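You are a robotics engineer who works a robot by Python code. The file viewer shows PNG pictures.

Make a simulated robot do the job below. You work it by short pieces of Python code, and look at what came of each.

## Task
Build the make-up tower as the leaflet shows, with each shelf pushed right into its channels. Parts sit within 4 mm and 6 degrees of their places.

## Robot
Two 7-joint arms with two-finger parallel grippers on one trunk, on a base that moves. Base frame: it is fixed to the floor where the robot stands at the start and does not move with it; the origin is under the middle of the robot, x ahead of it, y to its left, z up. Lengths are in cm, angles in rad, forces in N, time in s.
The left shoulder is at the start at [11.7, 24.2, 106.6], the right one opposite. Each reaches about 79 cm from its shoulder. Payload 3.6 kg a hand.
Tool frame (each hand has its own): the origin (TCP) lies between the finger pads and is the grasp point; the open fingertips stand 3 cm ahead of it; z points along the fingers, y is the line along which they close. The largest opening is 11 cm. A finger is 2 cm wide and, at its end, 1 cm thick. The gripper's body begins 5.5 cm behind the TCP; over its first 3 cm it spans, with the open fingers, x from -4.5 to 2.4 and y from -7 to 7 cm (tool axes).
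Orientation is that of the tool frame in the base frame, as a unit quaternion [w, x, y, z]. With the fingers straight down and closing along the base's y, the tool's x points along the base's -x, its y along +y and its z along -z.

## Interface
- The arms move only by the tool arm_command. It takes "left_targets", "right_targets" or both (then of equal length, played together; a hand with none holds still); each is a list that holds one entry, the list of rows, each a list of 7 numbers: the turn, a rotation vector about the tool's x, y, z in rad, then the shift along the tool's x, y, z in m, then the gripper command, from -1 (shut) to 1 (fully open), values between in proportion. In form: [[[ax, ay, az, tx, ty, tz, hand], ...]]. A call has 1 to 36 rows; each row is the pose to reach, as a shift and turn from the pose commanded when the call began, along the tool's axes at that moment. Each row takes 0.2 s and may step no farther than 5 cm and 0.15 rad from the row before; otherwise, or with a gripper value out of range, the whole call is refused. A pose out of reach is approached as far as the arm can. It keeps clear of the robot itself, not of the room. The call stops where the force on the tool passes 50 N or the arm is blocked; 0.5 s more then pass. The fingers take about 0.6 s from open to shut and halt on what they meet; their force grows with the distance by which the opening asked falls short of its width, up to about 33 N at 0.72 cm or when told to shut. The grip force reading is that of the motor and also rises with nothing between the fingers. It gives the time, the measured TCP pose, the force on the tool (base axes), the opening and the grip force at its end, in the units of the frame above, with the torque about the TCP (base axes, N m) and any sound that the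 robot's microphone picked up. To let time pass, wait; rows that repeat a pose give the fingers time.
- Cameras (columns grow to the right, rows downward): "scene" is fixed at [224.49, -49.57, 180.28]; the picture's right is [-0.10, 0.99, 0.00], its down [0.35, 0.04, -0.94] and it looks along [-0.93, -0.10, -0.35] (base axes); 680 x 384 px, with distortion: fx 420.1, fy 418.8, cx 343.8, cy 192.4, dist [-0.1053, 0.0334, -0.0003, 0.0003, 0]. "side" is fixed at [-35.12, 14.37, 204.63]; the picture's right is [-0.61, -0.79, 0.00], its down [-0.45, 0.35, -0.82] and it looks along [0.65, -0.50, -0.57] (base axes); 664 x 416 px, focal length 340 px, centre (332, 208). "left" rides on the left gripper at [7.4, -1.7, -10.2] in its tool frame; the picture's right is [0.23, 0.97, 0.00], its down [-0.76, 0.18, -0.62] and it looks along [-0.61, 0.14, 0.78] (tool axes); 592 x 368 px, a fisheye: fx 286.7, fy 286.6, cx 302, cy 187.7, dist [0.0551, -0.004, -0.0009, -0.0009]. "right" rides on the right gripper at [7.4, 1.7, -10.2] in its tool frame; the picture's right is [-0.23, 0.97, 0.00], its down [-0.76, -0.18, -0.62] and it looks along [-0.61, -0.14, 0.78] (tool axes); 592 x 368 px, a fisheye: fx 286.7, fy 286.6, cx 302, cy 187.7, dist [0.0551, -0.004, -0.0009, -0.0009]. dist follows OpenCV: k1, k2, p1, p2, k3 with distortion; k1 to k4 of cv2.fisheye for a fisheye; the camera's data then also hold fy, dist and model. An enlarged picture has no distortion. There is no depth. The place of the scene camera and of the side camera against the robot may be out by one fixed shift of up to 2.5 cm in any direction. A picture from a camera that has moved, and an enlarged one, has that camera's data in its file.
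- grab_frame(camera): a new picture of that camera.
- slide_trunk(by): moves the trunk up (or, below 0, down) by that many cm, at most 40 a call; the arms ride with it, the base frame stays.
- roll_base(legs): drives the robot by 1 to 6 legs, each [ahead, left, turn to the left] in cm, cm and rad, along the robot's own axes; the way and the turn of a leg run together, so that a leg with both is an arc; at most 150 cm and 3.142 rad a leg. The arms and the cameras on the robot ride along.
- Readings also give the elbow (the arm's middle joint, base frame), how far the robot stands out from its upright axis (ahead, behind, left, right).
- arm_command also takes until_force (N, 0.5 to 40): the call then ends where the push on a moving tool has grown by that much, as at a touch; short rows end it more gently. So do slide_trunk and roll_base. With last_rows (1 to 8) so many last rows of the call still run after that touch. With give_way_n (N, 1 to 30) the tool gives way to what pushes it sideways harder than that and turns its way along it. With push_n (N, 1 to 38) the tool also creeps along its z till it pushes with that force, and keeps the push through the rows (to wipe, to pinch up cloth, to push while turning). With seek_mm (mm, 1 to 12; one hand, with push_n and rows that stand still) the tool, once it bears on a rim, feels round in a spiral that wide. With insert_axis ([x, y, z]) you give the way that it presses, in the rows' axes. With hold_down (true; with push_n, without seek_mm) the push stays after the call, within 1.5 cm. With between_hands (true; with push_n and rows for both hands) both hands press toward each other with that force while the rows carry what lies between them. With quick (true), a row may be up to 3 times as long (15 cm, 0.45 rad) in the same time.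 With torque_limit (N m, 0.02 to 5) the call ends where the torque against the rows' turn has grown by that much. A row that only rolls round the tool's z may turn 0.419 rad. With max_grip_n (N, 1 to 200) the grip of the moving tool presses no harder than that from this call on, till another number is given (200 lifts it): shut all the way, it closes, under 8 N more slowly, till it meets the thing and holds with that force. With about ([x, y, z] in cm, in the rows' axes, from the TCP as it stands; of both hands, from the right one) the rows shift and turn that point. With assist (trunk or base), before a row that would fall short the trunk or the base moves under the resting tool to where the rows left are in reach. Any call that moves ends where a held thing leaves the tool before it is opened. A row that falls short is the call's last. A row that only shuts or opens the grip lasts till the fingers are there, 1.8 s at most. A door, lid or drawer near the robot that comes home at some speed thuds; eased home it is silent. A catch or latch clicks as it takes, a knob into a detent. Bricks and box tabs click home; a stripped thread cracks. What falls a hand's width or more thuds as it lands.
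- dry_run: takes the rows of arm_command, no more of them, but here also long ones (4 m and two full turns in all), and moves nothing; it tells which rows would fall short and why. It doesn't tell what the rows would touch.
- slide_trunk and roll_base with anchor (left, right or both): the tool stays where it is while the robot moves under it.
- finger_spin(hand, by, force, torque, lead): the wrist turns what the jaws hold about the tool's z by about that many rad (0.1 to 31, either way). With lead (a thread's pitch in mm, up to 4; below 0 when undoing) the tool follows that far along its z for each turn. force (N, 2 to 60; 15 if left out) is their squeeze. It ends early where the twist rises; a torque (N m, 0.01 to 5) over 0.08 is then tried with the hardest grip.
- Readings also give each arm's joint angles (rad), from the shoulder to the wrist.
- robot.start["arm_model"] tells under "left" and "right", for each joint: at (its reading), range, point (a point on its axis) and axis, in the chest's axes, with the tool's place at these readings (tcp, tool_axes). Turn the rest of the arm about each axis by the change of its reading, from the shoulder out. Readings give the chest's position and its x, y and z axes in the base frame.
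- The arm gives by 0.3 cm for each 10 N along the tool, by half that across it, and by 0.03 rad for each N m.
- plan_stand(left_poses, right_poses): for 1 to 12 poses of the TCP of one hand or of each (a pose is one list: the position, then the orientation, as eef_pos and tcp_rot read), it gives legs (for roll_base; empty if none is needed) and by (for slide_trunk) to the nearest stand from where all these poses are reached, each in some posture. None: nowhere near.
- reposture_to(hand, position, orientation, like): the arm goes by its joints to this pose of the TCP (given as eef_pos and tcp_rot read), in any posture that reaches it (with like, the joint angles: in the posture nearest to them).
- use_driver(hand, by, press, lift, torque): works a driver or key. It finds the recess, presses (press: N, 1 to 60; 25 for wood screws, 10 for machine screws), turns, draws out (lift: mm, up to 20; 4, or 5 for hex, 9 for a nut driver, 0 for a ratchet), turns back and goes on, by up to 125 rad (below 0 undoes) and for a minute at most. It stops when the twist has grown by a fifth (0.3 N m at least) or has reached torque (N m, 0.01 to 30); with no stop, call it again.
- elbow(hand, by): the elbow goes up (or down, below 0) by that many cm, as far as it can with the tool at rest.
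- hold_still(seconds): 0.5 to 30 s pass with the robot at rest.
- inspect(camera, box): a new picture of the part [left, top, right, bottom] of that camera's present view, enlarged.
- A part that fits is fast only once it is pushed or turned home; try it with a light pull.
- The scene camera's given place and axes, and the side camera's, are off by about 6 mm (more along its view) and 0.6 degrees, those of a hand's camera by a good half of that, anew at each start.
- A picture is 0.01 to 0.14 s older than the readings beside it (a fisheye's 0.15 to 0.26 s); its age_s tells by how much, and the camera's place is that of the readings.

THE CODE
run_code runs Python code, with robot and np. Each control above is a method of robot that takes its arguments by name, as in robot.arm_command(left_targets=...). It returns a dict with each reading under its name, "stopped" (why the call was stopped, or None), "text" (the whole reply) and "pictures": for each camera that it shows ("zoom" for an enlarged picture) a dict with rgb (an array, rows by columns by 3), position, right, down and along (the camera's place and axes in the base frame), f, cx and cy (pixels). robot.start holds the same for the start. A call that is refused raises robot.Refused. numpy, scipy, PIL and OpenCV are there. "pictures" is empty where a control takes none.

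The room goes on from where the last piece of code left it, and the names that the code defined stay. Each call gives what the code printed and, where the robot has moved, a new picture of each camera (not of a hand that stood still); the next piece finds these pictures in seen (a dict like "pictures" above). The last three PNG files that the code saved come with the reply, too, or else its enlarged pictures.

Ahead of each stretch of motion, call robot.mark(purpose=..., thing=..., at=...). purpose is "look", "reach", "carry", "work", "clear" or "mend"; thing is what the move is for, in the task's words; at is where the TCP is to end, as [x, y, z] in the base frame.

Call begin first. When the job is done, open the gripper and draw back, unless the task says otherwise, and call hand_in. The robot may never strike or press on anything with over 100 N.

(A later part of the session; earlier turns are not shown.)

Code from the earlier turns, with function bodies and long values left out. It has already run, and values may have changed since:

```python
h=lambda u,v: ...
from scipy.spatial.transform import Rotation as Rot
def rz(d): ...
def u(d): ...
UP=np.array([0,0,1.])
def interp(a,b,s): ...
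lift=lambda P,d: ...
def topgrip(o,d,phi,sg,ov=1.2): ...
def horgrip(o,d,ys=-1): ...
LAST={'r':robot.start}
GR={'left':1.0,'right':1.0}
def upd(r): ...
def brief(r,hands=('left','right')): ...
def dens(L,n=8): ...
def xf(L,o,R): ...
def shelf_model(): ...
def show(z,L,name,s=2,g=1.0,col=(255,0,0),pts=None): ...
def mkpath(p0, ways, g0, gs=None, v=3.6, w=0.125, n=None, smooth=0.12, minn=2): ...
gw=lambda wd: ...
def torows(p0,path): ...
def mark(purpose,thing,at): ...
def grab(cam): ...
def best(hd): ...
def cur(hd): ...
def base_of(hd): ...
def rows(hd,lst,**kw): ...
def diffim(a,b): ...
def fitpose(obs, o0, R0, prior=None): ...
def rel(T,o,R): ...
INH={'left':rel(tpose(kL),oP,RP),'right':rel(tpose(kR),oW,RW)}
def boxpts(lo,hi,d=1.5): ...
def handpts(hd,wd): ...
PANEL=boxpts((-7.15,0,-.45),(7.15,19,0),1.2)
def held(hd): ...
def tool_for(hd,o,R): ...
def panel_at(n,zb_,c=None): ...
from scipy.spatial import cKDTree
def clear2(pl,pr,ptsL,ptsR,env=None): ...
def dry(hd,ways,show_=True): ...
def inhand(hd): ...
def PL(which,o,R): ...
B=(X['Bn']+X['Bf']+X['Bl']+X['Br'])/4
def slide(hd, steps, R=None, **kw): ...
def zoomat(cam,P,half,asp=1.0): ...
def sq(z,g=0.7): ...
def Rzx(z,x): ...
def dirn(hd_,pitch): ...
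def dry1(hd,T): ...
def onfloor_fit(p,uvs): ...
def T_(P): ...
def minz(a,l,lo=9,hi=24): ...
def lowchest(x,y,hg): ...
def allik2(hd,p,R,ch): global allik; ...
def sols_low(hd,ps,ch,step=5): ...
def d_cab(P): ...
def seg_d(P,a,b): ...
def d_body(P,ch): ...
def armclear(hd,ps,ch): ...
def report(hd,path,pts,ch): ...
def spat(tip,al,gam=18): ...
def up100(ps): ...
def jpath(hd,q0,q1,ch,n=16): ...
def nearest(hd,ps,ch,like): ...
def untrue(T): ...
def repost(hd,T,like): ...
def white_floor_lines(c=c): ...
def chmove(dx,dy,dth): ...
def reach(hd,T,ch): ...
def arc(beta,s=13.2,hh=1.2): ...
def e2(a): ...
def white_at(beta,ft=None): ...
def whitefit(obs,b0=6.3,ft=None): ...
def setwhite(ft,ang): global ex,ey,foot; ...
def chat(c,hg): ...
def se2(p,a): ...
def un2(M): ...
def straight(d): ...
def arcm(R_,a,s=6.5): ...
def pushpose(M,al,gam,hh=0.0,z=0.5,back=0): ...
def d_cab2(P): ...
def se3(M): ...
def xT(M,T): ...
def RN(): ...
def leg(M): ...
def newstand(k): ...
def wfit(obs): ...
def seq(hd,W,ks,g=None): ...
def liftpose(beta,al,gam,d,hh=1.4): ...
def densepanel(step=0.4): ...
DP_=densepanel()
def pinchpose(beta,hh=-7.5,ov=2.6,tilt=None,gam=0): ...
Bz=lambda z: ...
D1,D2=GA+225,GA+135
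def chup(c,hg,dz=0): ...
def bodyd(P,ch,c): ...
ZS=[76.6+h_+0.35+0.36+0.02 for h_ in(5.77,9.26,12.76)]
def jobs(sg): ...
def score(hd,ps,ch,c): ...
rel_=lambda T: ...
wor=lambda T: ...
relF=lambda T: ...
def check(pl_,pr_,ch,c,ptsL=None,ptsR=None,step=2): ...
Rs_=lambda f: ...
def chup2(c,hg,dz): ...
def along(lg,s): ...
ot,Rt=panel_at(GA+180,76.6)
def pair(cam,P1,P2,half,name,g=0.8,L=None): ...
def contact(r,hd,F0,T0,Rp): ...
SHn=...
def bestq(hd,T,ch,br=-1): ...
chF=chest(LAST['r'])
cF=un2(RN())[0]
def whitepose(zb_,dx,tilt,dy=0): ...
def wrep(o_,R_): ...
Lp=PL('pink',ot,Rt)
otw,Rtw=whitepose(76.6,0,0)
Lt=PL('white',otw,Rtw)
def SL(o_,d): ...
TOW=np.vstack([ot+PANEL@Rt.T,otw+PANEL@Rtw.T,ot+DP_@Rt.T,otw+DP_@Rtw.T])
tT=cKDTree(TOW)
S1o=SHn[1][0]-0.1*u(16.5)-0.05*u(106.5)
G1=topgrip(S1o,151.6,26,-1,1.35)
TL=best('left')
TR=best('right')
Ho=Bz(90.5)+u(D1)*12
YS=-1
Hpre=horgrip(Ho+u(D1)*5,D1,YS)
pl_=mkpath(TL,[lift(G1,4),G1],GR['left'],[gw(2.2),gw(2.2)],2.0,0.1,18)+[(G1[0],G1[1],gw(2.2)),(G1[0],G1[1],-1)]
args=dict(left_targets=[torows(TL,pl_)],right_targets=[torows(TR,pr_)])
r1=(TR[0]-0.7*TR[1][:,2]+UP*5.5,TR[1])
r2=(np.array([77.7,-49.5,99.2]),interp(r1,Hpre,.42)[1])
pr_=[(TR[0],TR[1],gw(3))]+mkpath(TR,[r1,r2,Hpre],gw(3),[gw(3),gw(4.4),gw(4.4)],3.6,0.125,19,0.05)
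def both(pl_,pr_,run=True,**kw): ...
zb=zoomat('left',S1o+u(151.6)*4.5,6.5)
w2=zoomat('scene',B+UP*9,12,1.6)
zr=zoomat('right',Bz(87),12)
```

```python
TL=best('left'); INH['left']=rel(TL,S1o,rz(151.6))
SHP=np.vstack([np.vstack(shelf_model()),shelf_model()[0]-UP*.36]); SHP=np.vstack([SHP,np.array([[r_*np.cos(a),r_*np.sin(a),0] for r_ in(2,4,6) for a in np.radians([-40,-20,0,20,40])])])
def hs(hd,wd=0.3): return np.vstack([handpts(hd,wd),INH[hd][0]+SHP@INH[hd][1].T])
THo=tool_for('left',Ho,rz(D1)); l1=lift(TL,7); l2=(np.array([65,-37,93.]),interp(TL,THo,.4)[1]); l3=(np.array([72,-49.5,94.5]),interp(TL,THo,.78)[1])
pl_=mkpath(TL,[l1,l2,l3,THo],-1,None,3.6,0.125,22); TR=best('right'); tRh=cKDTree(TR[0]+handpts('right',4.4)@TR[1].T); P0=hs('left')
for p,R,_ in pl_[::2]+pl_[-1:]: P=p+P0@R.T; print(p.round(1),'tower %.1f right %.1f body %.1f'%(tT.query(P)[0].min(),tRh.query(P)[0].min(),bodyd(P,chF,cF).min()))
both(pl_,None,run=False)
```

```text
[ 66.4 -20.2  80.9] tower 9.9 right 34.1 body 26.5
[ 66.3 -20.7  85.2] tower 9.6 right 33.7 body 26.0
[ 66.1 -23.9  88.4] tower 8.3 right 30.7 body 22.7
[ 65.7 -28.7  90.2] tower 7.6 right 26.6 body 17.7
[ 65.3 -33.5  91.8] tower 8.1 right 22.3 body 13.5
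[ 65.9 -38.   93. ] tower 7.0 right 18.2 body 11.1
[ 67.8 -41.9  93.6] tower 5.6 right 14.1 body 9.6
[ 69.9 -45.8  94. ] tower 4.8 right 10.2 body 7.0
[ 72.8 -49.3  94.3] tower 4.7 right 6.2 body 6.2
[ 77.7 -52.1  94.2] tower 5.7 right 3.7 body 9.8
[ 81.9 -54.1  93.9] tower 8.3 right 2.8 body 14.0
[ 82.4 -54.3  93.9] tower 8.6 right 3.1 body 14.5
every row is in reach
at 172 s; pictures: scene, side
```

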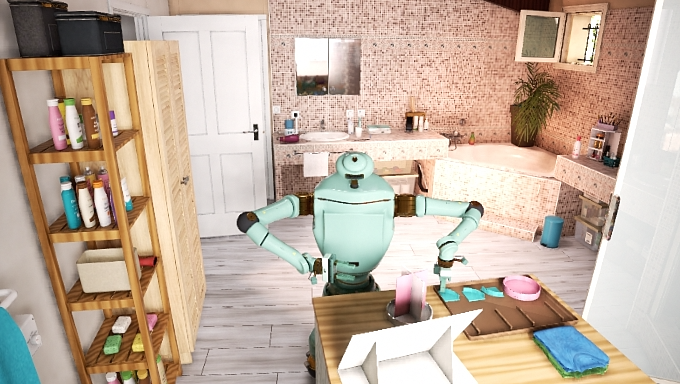

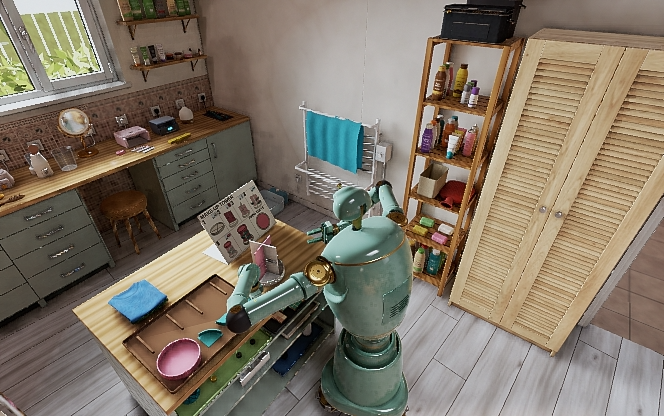

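```python
mark('carry','shelf',THo[0]); r=both(pl_,None)
o,R=inhand('left'); Ls=xf(shelf_model(),o,R)
zb=zoomat('left',o+R@[4.5,0,0],6.5); show(zb,Ls,'a.png',g=0.9)
zr=zoomat('right',o+R@[6,0,1],7); show(zr,Ls,'c.png',g=0.8)
w2=zoomat('scene',o+R@[6,0,1],5,1.6); show(w2,Ls,'b.png',g=1.2)
```

```text
every row is in reach
left err [ 0.19 -0.05 -0.09] [ 0.19  0.01 -0.04]
t 177.0 stopped: None
left [82.73, -54.45, 93.69] F [1.0, 0.4, -0.8] T [-0.04, 0.0, -0.01] w 0.22 g 33.2 q [2.37, 0.232, -2.04, 1.663, 2.503, -1.468, 1.798] el [69.27, -30.48, 121.3]
  > left joints allow a turn about the tool's z of: [5.76, -1.571]
at 177 s; pictures: scene, left, side, a.png, c.png, b.png
```

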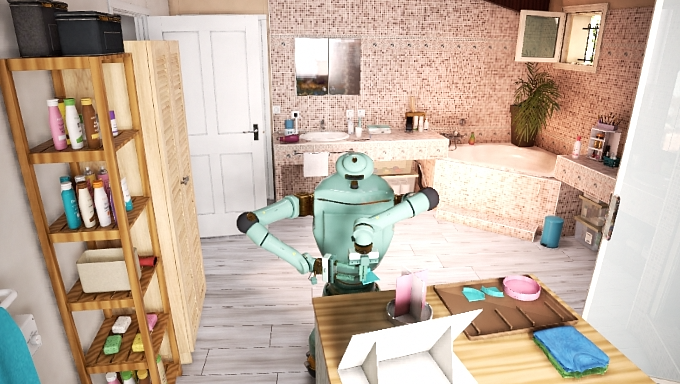

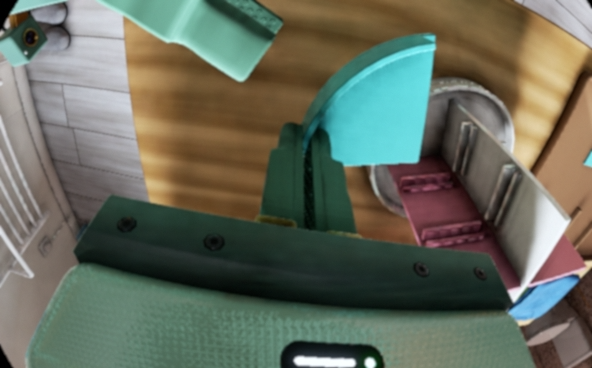

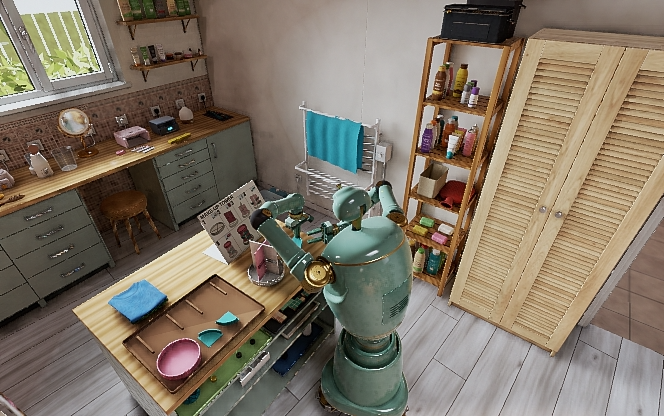

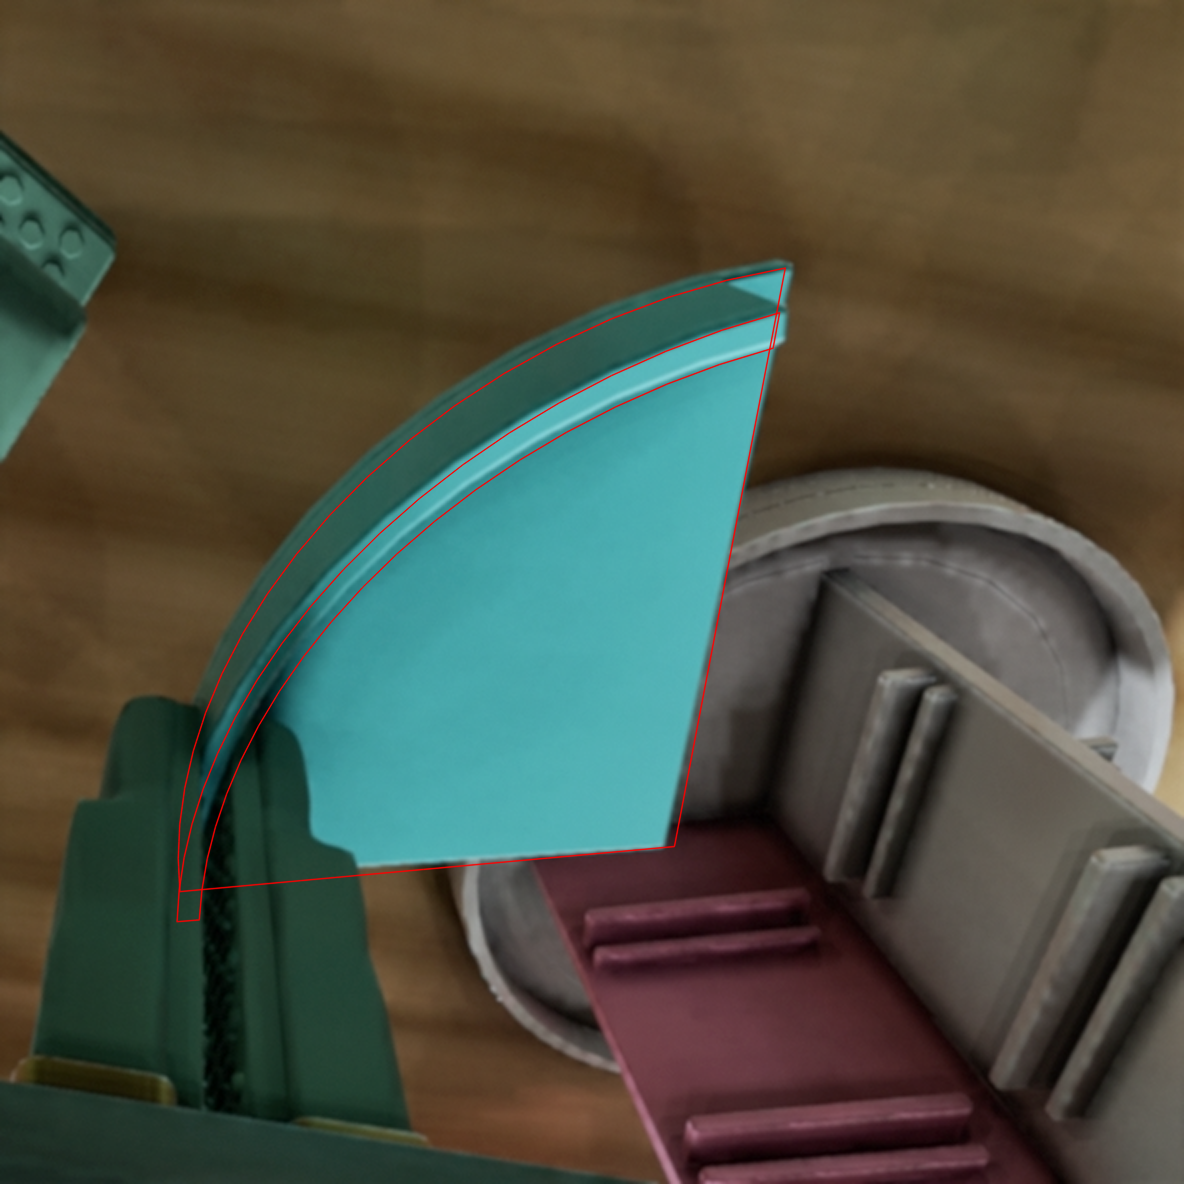

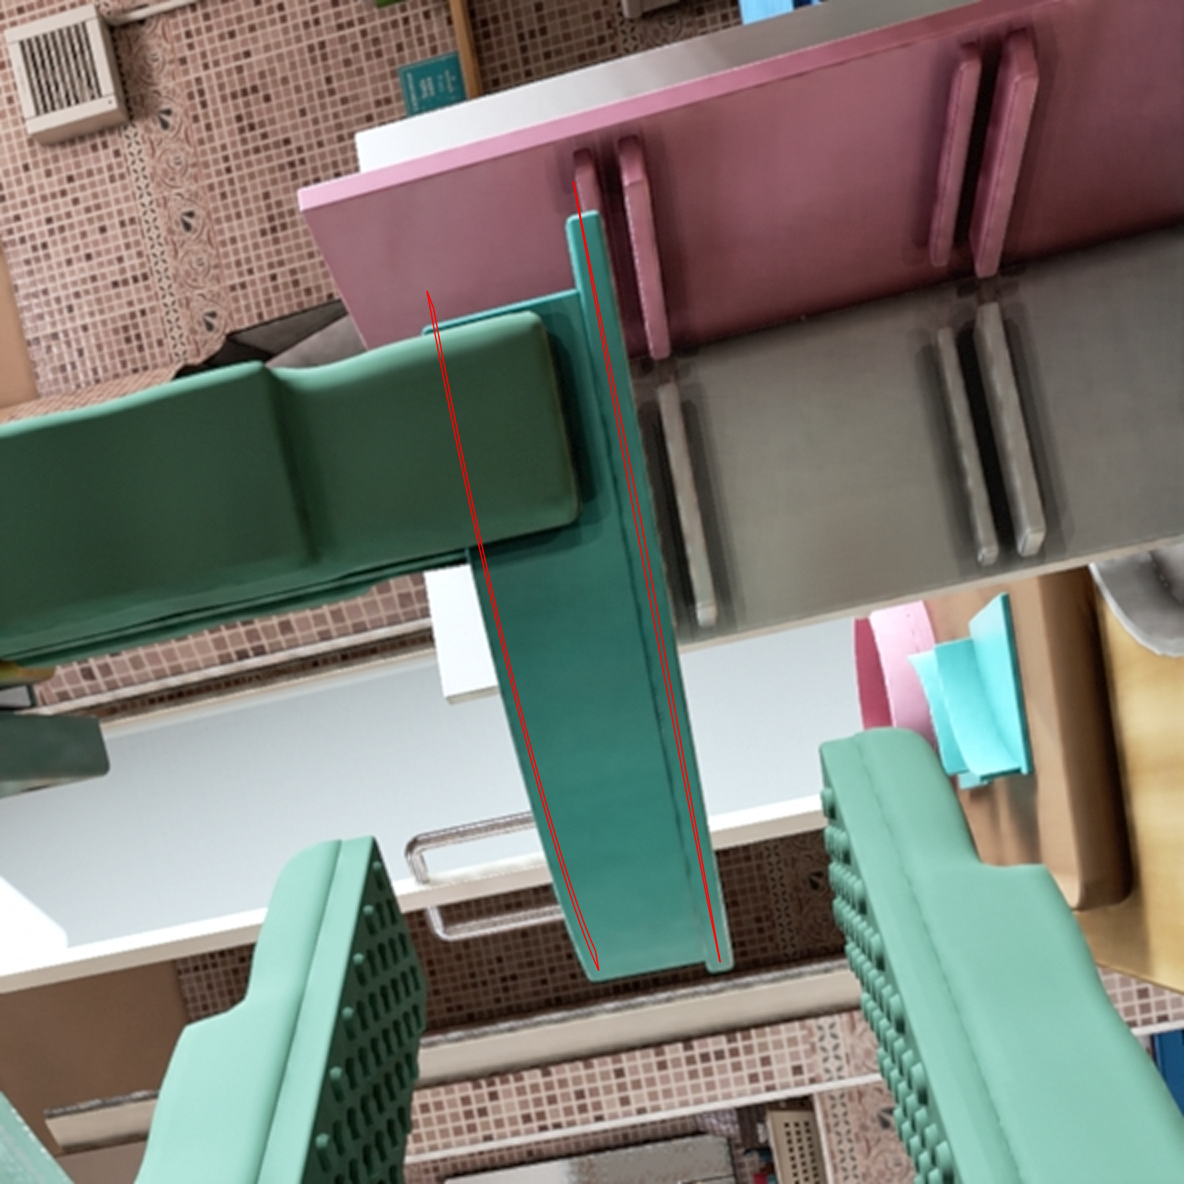

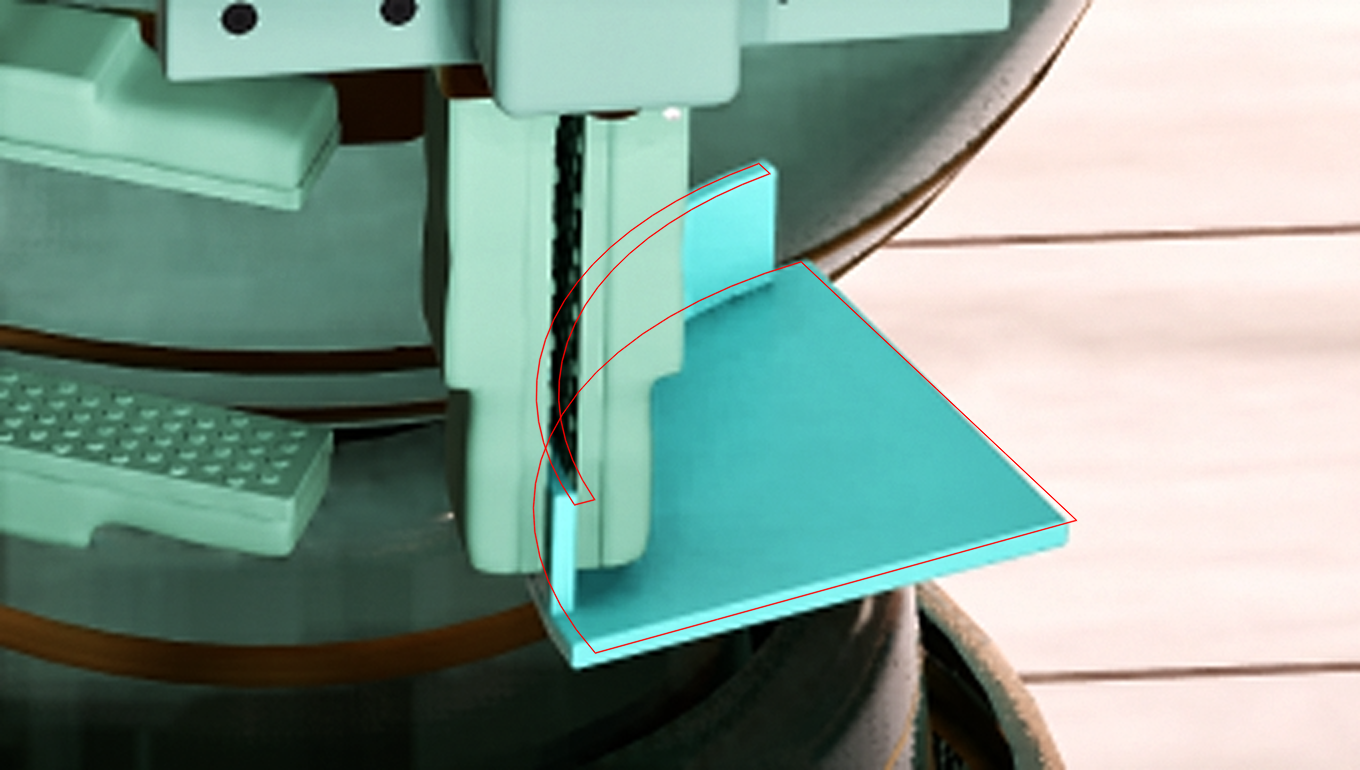

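```python
pol=lambda r_,a,z:(r_*np.cos(np.radians(a)),r_*np.sin(np.radians(a)),z)
obs=[(zb,h(792,266),pol(7.7,-42.8,0)),(zb,h(667,846),(.42,0,0)),(zb,h(786,311),pol(7.7,-37,1.8)),(zb,h(783,341),pol(7.4,-36.7,1.8)),
 (zr,h(568,217),pol(7.7,42.8,0)),(zr,h(599,212),pol(7.7,42.8,-.36)),(zr,h(424,331),pol(7.7,37,1.8)),(zr,h(592,981),pol(7.7,-37,1.8)),(zr,h(732,968),pol(7.7,-42.8,-.36)),
 (w2,h(577,648),pol(7.7,42.8,0)),(w2,h(577,668),pol(7.7,42.8,-.36)),(w2,h(1067,521),(.42,0,0)),(w2,h(1067,543),(.42,0,-.36)),(w2,h(808,260),pol(7.7,-42.8,0)),(w2,h(777,170),pol(7.4,-36.7,1.8)),(w2,h(553,497),pol(7.7,37,1.8))]
o3,R3=fitpose(obs,o,R); print(R.T@(o3-o),np.degrees(Rot.from_matrix(R.T@R3).as_rotvec()), 'tilt',np.degrees(Rot.from_matrix(rz(D1).T@R3).as_rotvec()))
```

```text
res [ 0.05 -0.02 -0.02  0.02  0.08 -0.06  0.02  0.02  0.04 -0.28  0.05 -0.33 -0.01 -0.3   0.09 -0.09  0.15 -0.12  0.   -0.07 -0.01 -0.03 -0.   -0.02
 -0.02  0.   -0.03 -0.04 -0.05 -0.02  0.07 -0.04]
[0.12 0.09 0.03] [ 0.1  -0.14 -1.76] tilt [ 0.05  0.05 -1.8 ]
at 177 s; pictures: none, as the robot has not moved
```

```python
dS=D1-1.8; Hg=horgrip(o3-0.3*u(dS+90),dS,YS); TR=best('right')
pr_=mkpath(TR,[Hg],gw(4.4),[gw(3.8)],2.0,0.1,6)+[(Hg[0],Hg[1],gw(3.8)),(Hg[0],Hg[1],-1)]
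mark('reach','shelf',Hg[0]); r=both(None,pr_,max_grip_n=200); brief(LAST['r'],('left',))
zr=zoomat('right',o3+R3@[6,0,1],7); show(zr,xf(shelf_model(),o3,R3),'c.png',g=0.8)
w2=zoomat('scene',o3+R3@[6,0,1],5,1.6); show(w2,xf(shelf_model(),o3,R3),'b.png',g=1.2)
```

```text
every row is in reach
right err [ 0.03  0.02 -0.13] [0.14 0.06 0.2 ]
t 179.1 stopped: None
right [78.63, -55.96, 91.09] F [0.8, -0.6, -0.3] T [0.01, -0.02, 0.01] w 2.1 g 33.4 q [1.848, 0.621, -2.155, 2.131, -1.07, -0.684, 1.182] el [73.47, -99.3, 105.41]
  > right joints allow a turn about the tool's z of: [4.887, -4.538]
t 179.1 stopped: None
left [82.73, -54.48, 93.7] F [-0.4, 0.2, 0.6] T [0.05, -0.05, 0.02] w 0.22 g 33.0 q [2.363, 0.23, -2.042, 1.662, 2.498, -1.466, 1.794] el [68.95, -30.29, 121.29]
  > right joints allow a turn about the tool's z of: [4.887, -4.538]
at 179 s; pictures: scene, right, side, c.png, b.png
```

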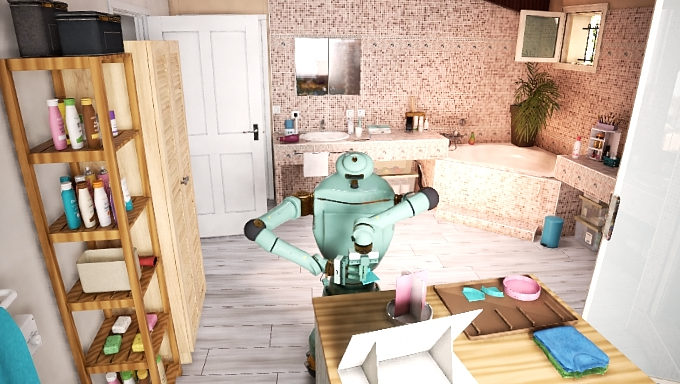

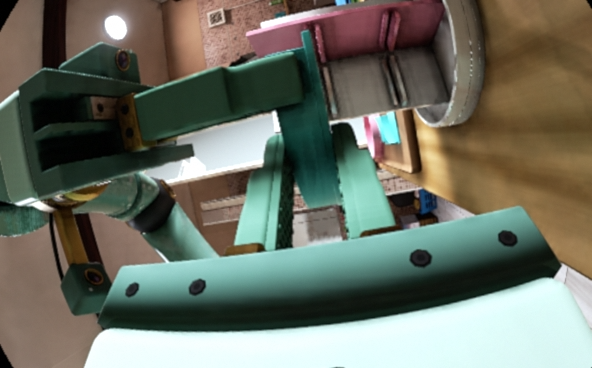

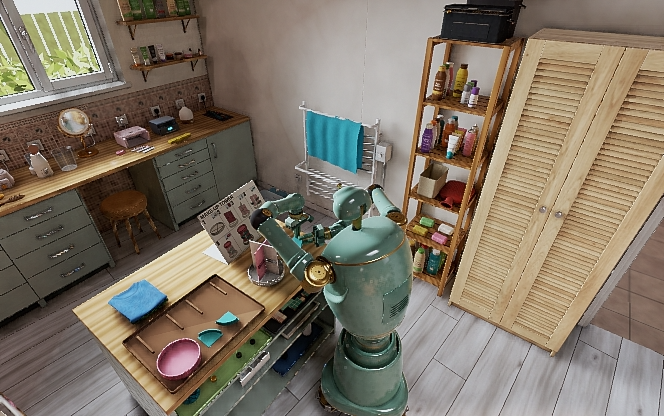

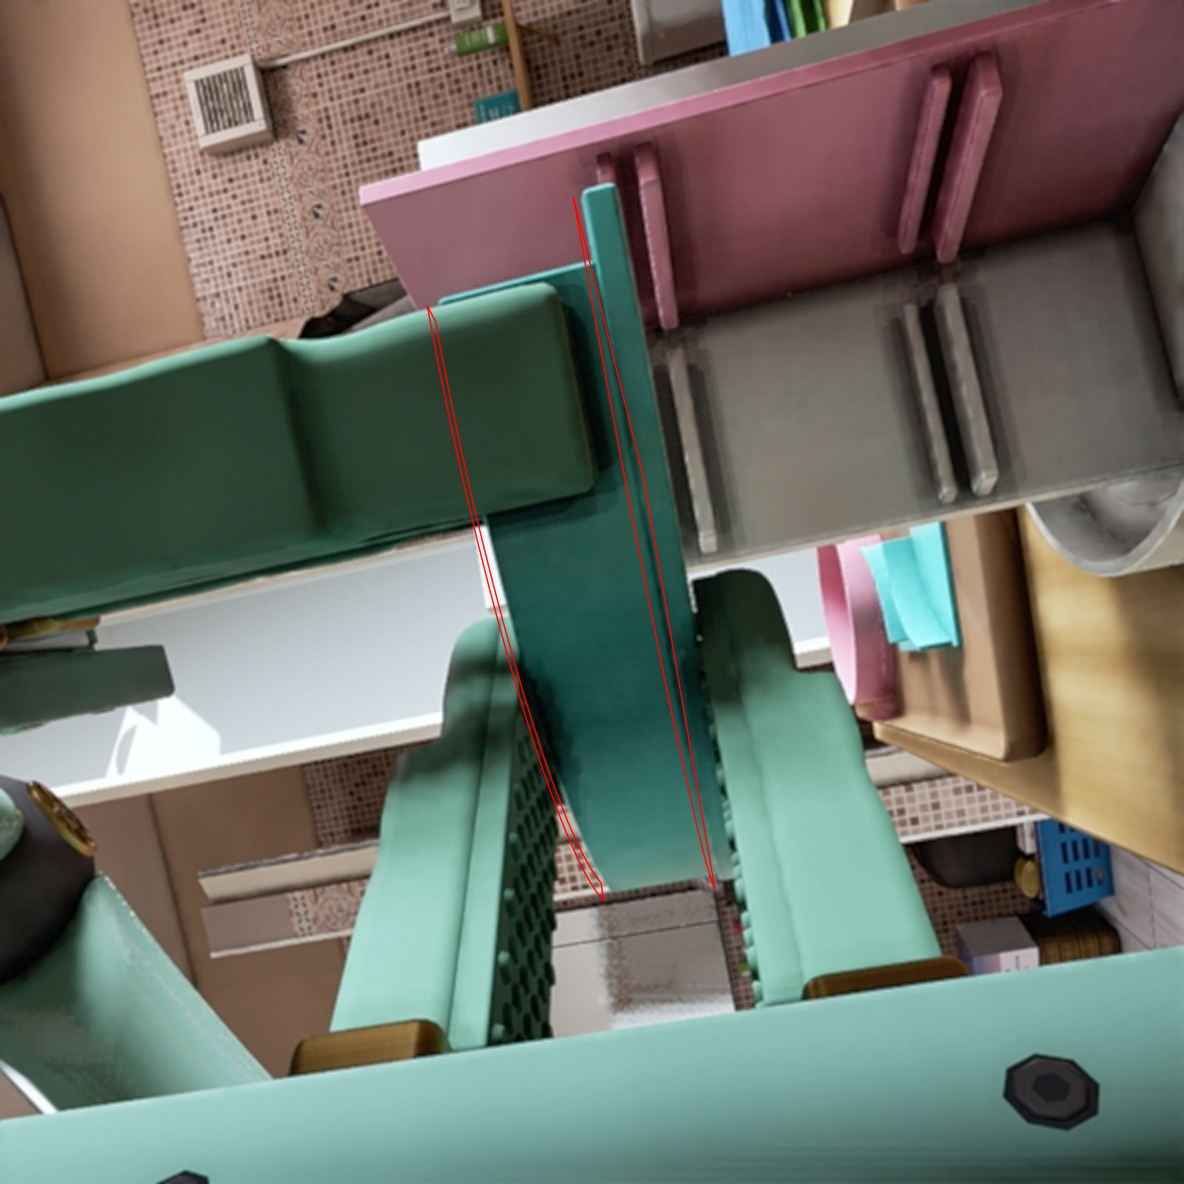

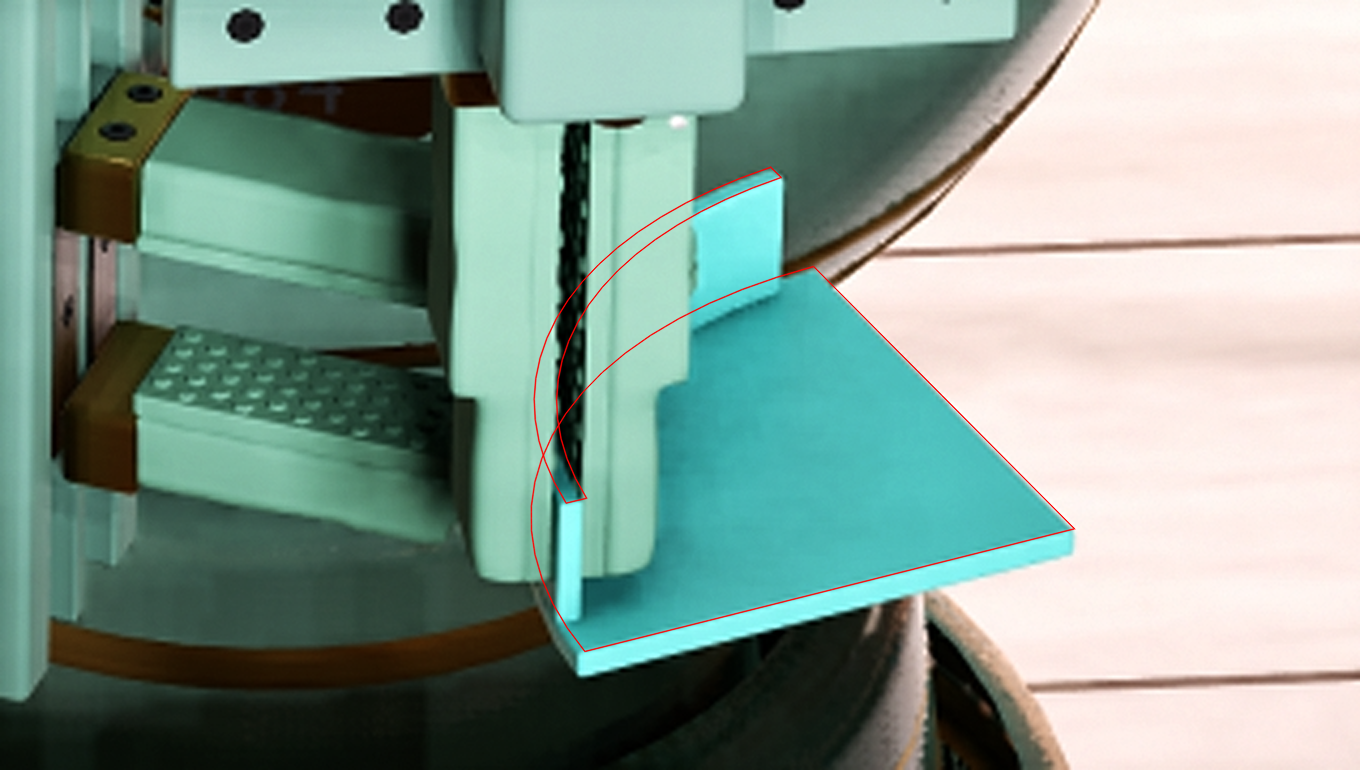

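```python
TL=best('left'); Lw_=lift(TL,6)
pl_=[(TL[0],TL[1],gw(2.2))]+mkpath(TL,[Lw_],gw(2.2),None,3,0.1,5)
mark('clear','shelf',Lw_[0]); r=both(pl_,None)
TR=best('right'); Ls=xf(shelf_model(),o3,R3)
zb=zoomat('left',o3+R3@[4.5,0,0],6.5); show(zb,Ls,'a.png',g=0.9)
zr=zoomat('right',o3+R3@[6,0,1],7); show(zr,Ls,'c.png',g=0.7)
w2=zoomat('scene',o3+R3@[6,0,1],5,1.6); show(w2,Ls,'b.png',g=1.2)
```

```text
every row is in reach
left err [ 0.1   0.08 -0.  ] [0.1  0.14 0.2 ]
t 181.0 stopped: None
left [82.88, -54.44, 99.72] F [0.0, -1.0, 0.1] T [0.01, 0.01, 0.04] w 2.24 g 0.0 q [2.463, 0.236, -2.0, 1.602, 2.658, -1.604, 1.792] el [67.44, -30.45, 123.85]
  > left joints allow a turn about the tool's z of: [5.76, -1.396]
at 181 s; pictures: scene, left, side, a.png, c.png, b.png
```

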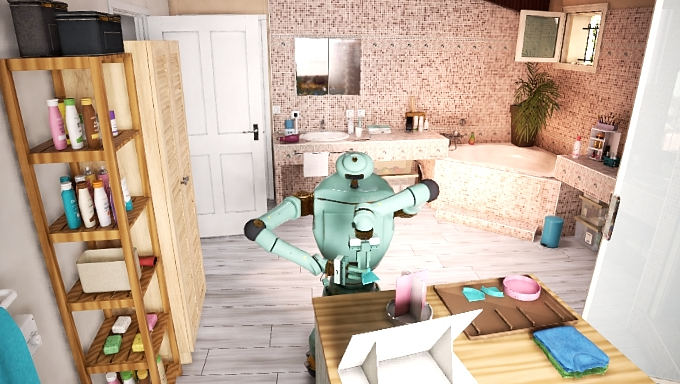

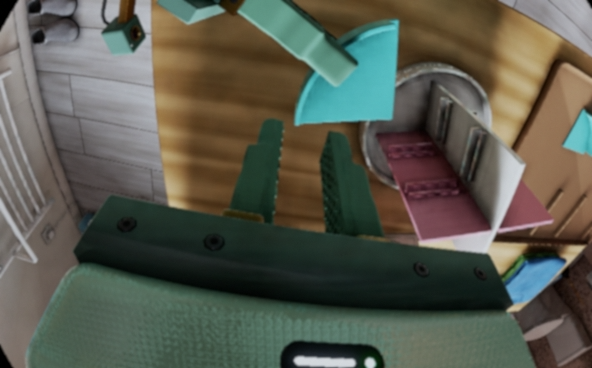

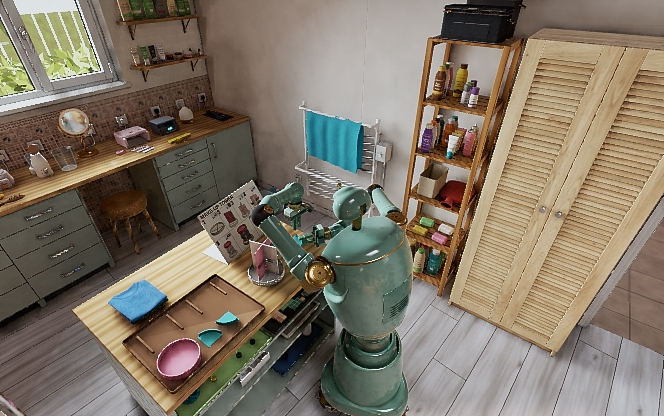

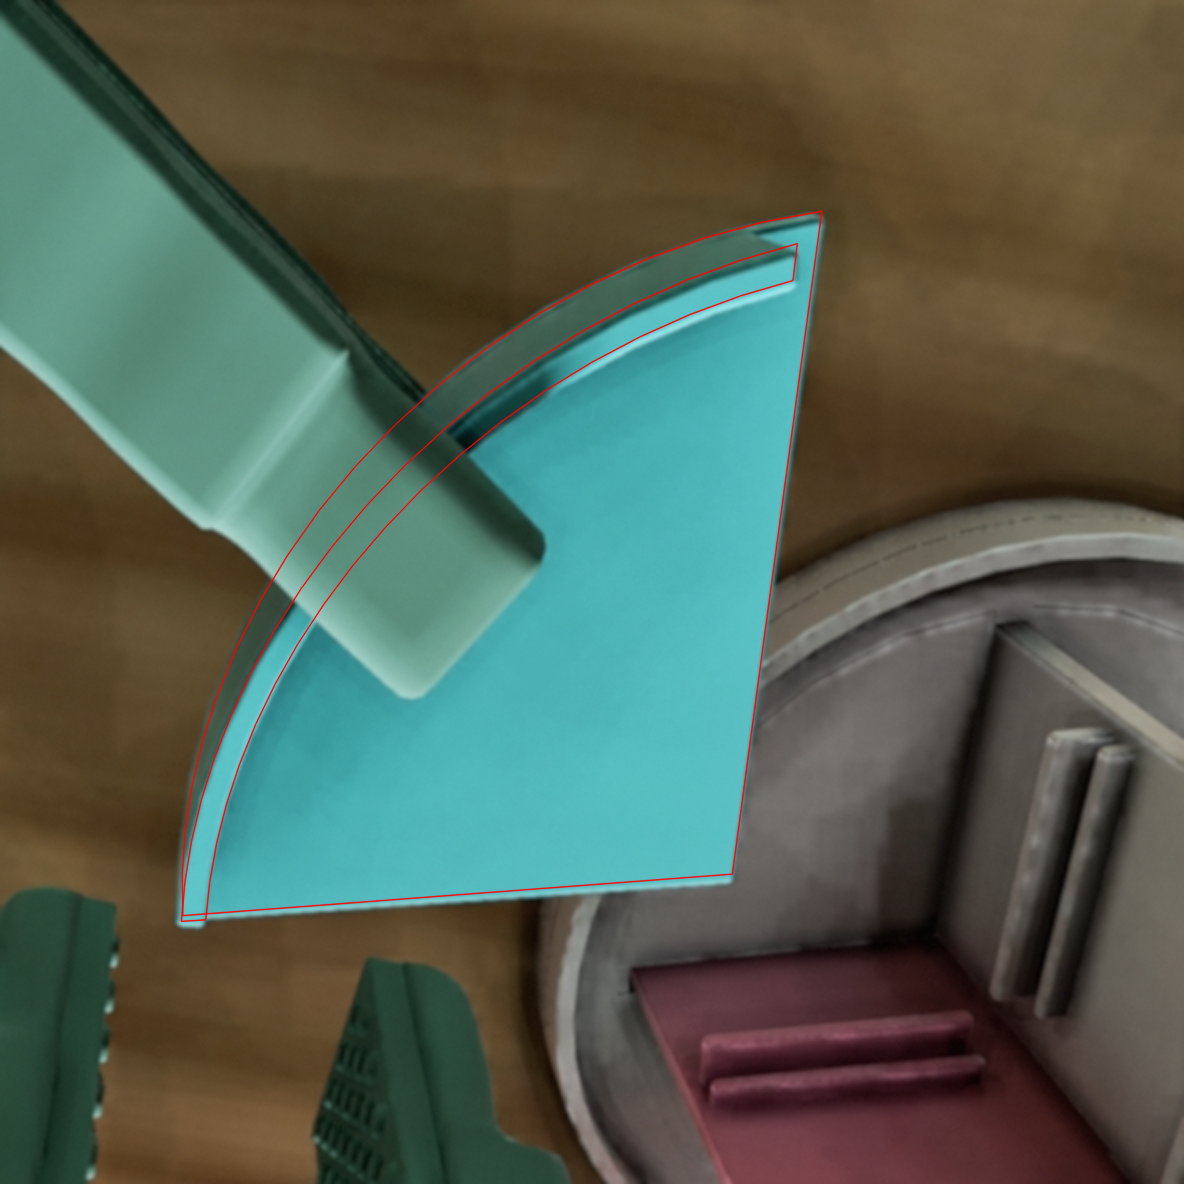

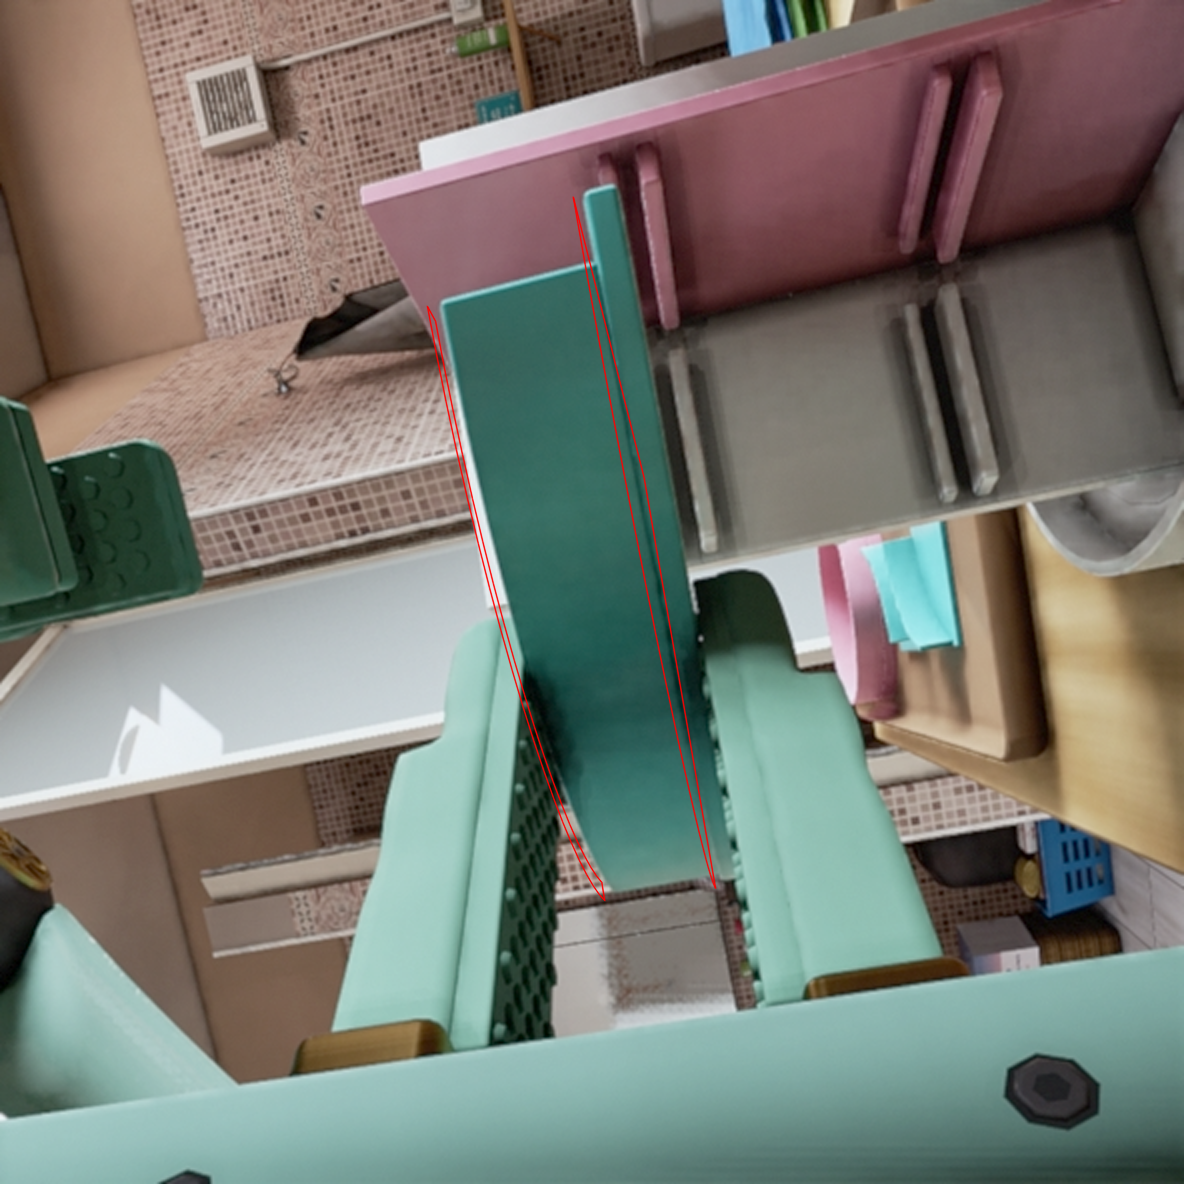

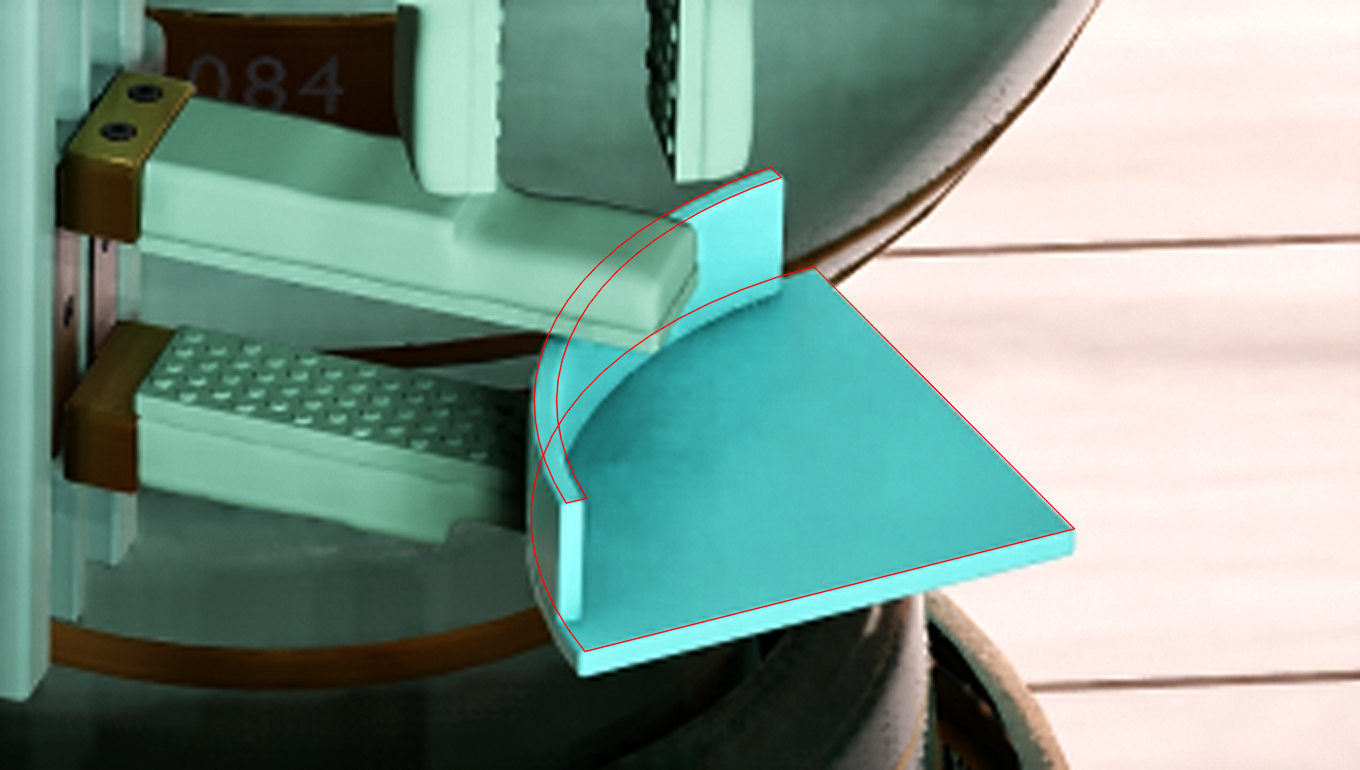

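```python
TR=best('right'); Wr=reach('right',TR,chF)[1]; print(Wr)
Ir=rel(TR,o3,R3); Rq=Ir[1].copy(); n_=np.array([0,-1.,0]); x_=Rq[:,0]*[1,0,1]; x_/=np.linalg.norm(x_); print(Ir); INH['right']=(Ir[0]*[1,0,1]+[0,0.70,0],np.c_[x_,np.cross(n_,x_),n_])
ax_=[dens([TR[0]-UP*d,TR[0]-UP*d-30*TR[1][:,2]]) for d in(0,5,7.8)]
w2=zoomat('scene',Wr,16,1.6); show(w2,ax_,'b.png',g=1.0)
```

```text
[ 73.72 -74.05  91.01]
(array([0.32, 0.6 , 8.96]), array([[-0.,  1., -0.],
       [-0., -0., -1.],
       [-1., -0.,  0.]]))
at 181 s; pictures: b.png
```

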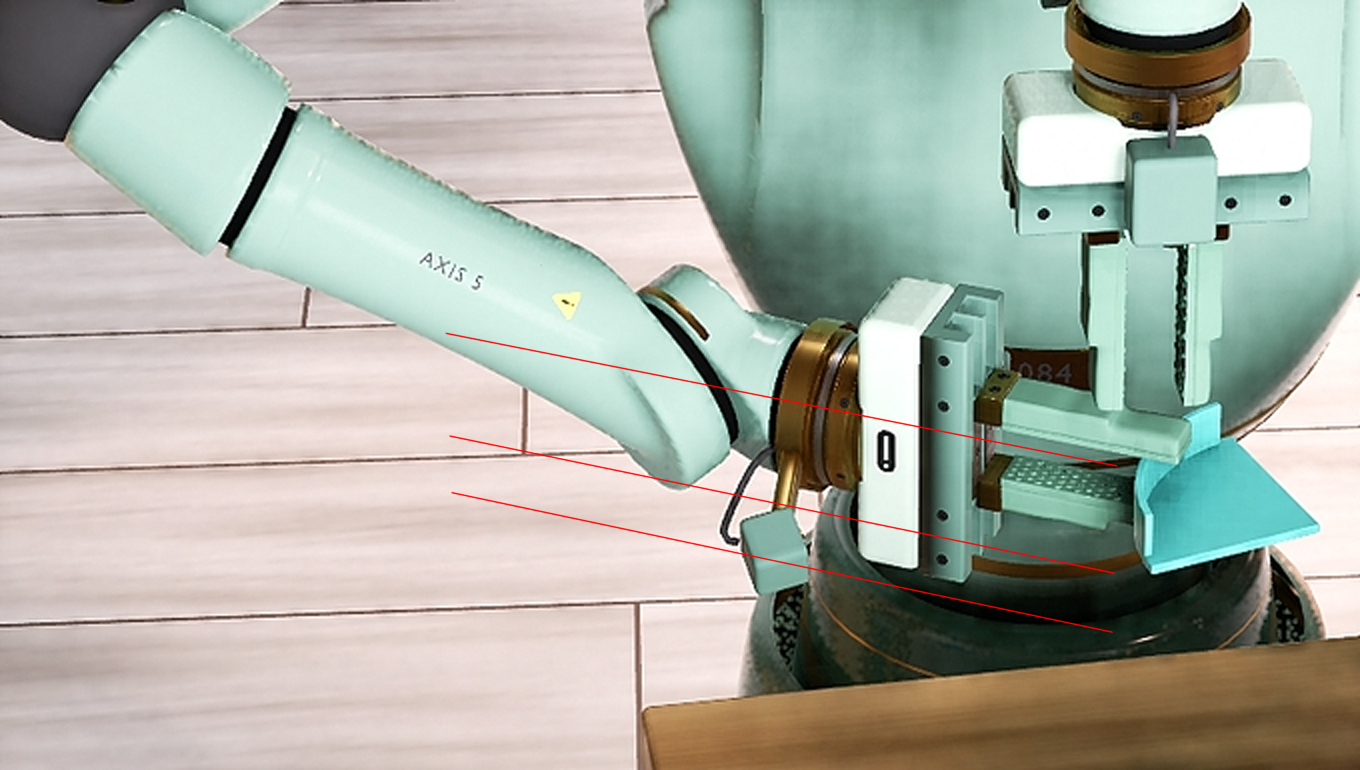

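```python
oS,RS=inhand('right'); print(oS,RS, np.degrees(np.arctan2(RS[1,0],RS[0,0])))
Ls=xf(shelf_model(),oS,RS)
pr=grab('right'); show(pr,Lt+Lp+Ls,'a.png',s=2)
pl=grab('left'); show(pl,Lt+Lp+Ls,'b.png',s=2)
z=zoomat('scene',Bz(87)+5*u(D1),16,1.5); show(z,[],'c.png',s=2)
```

```text
[ 81.08 -47.07  90.36] [[-0.25  0.97  0.  ]
 [-0.97 -0.25 -0.  ]
 [-0.   -0.    1.  ]] -104.76377307785411
at 181 s; pictures: a.png, b.png, c.png
```

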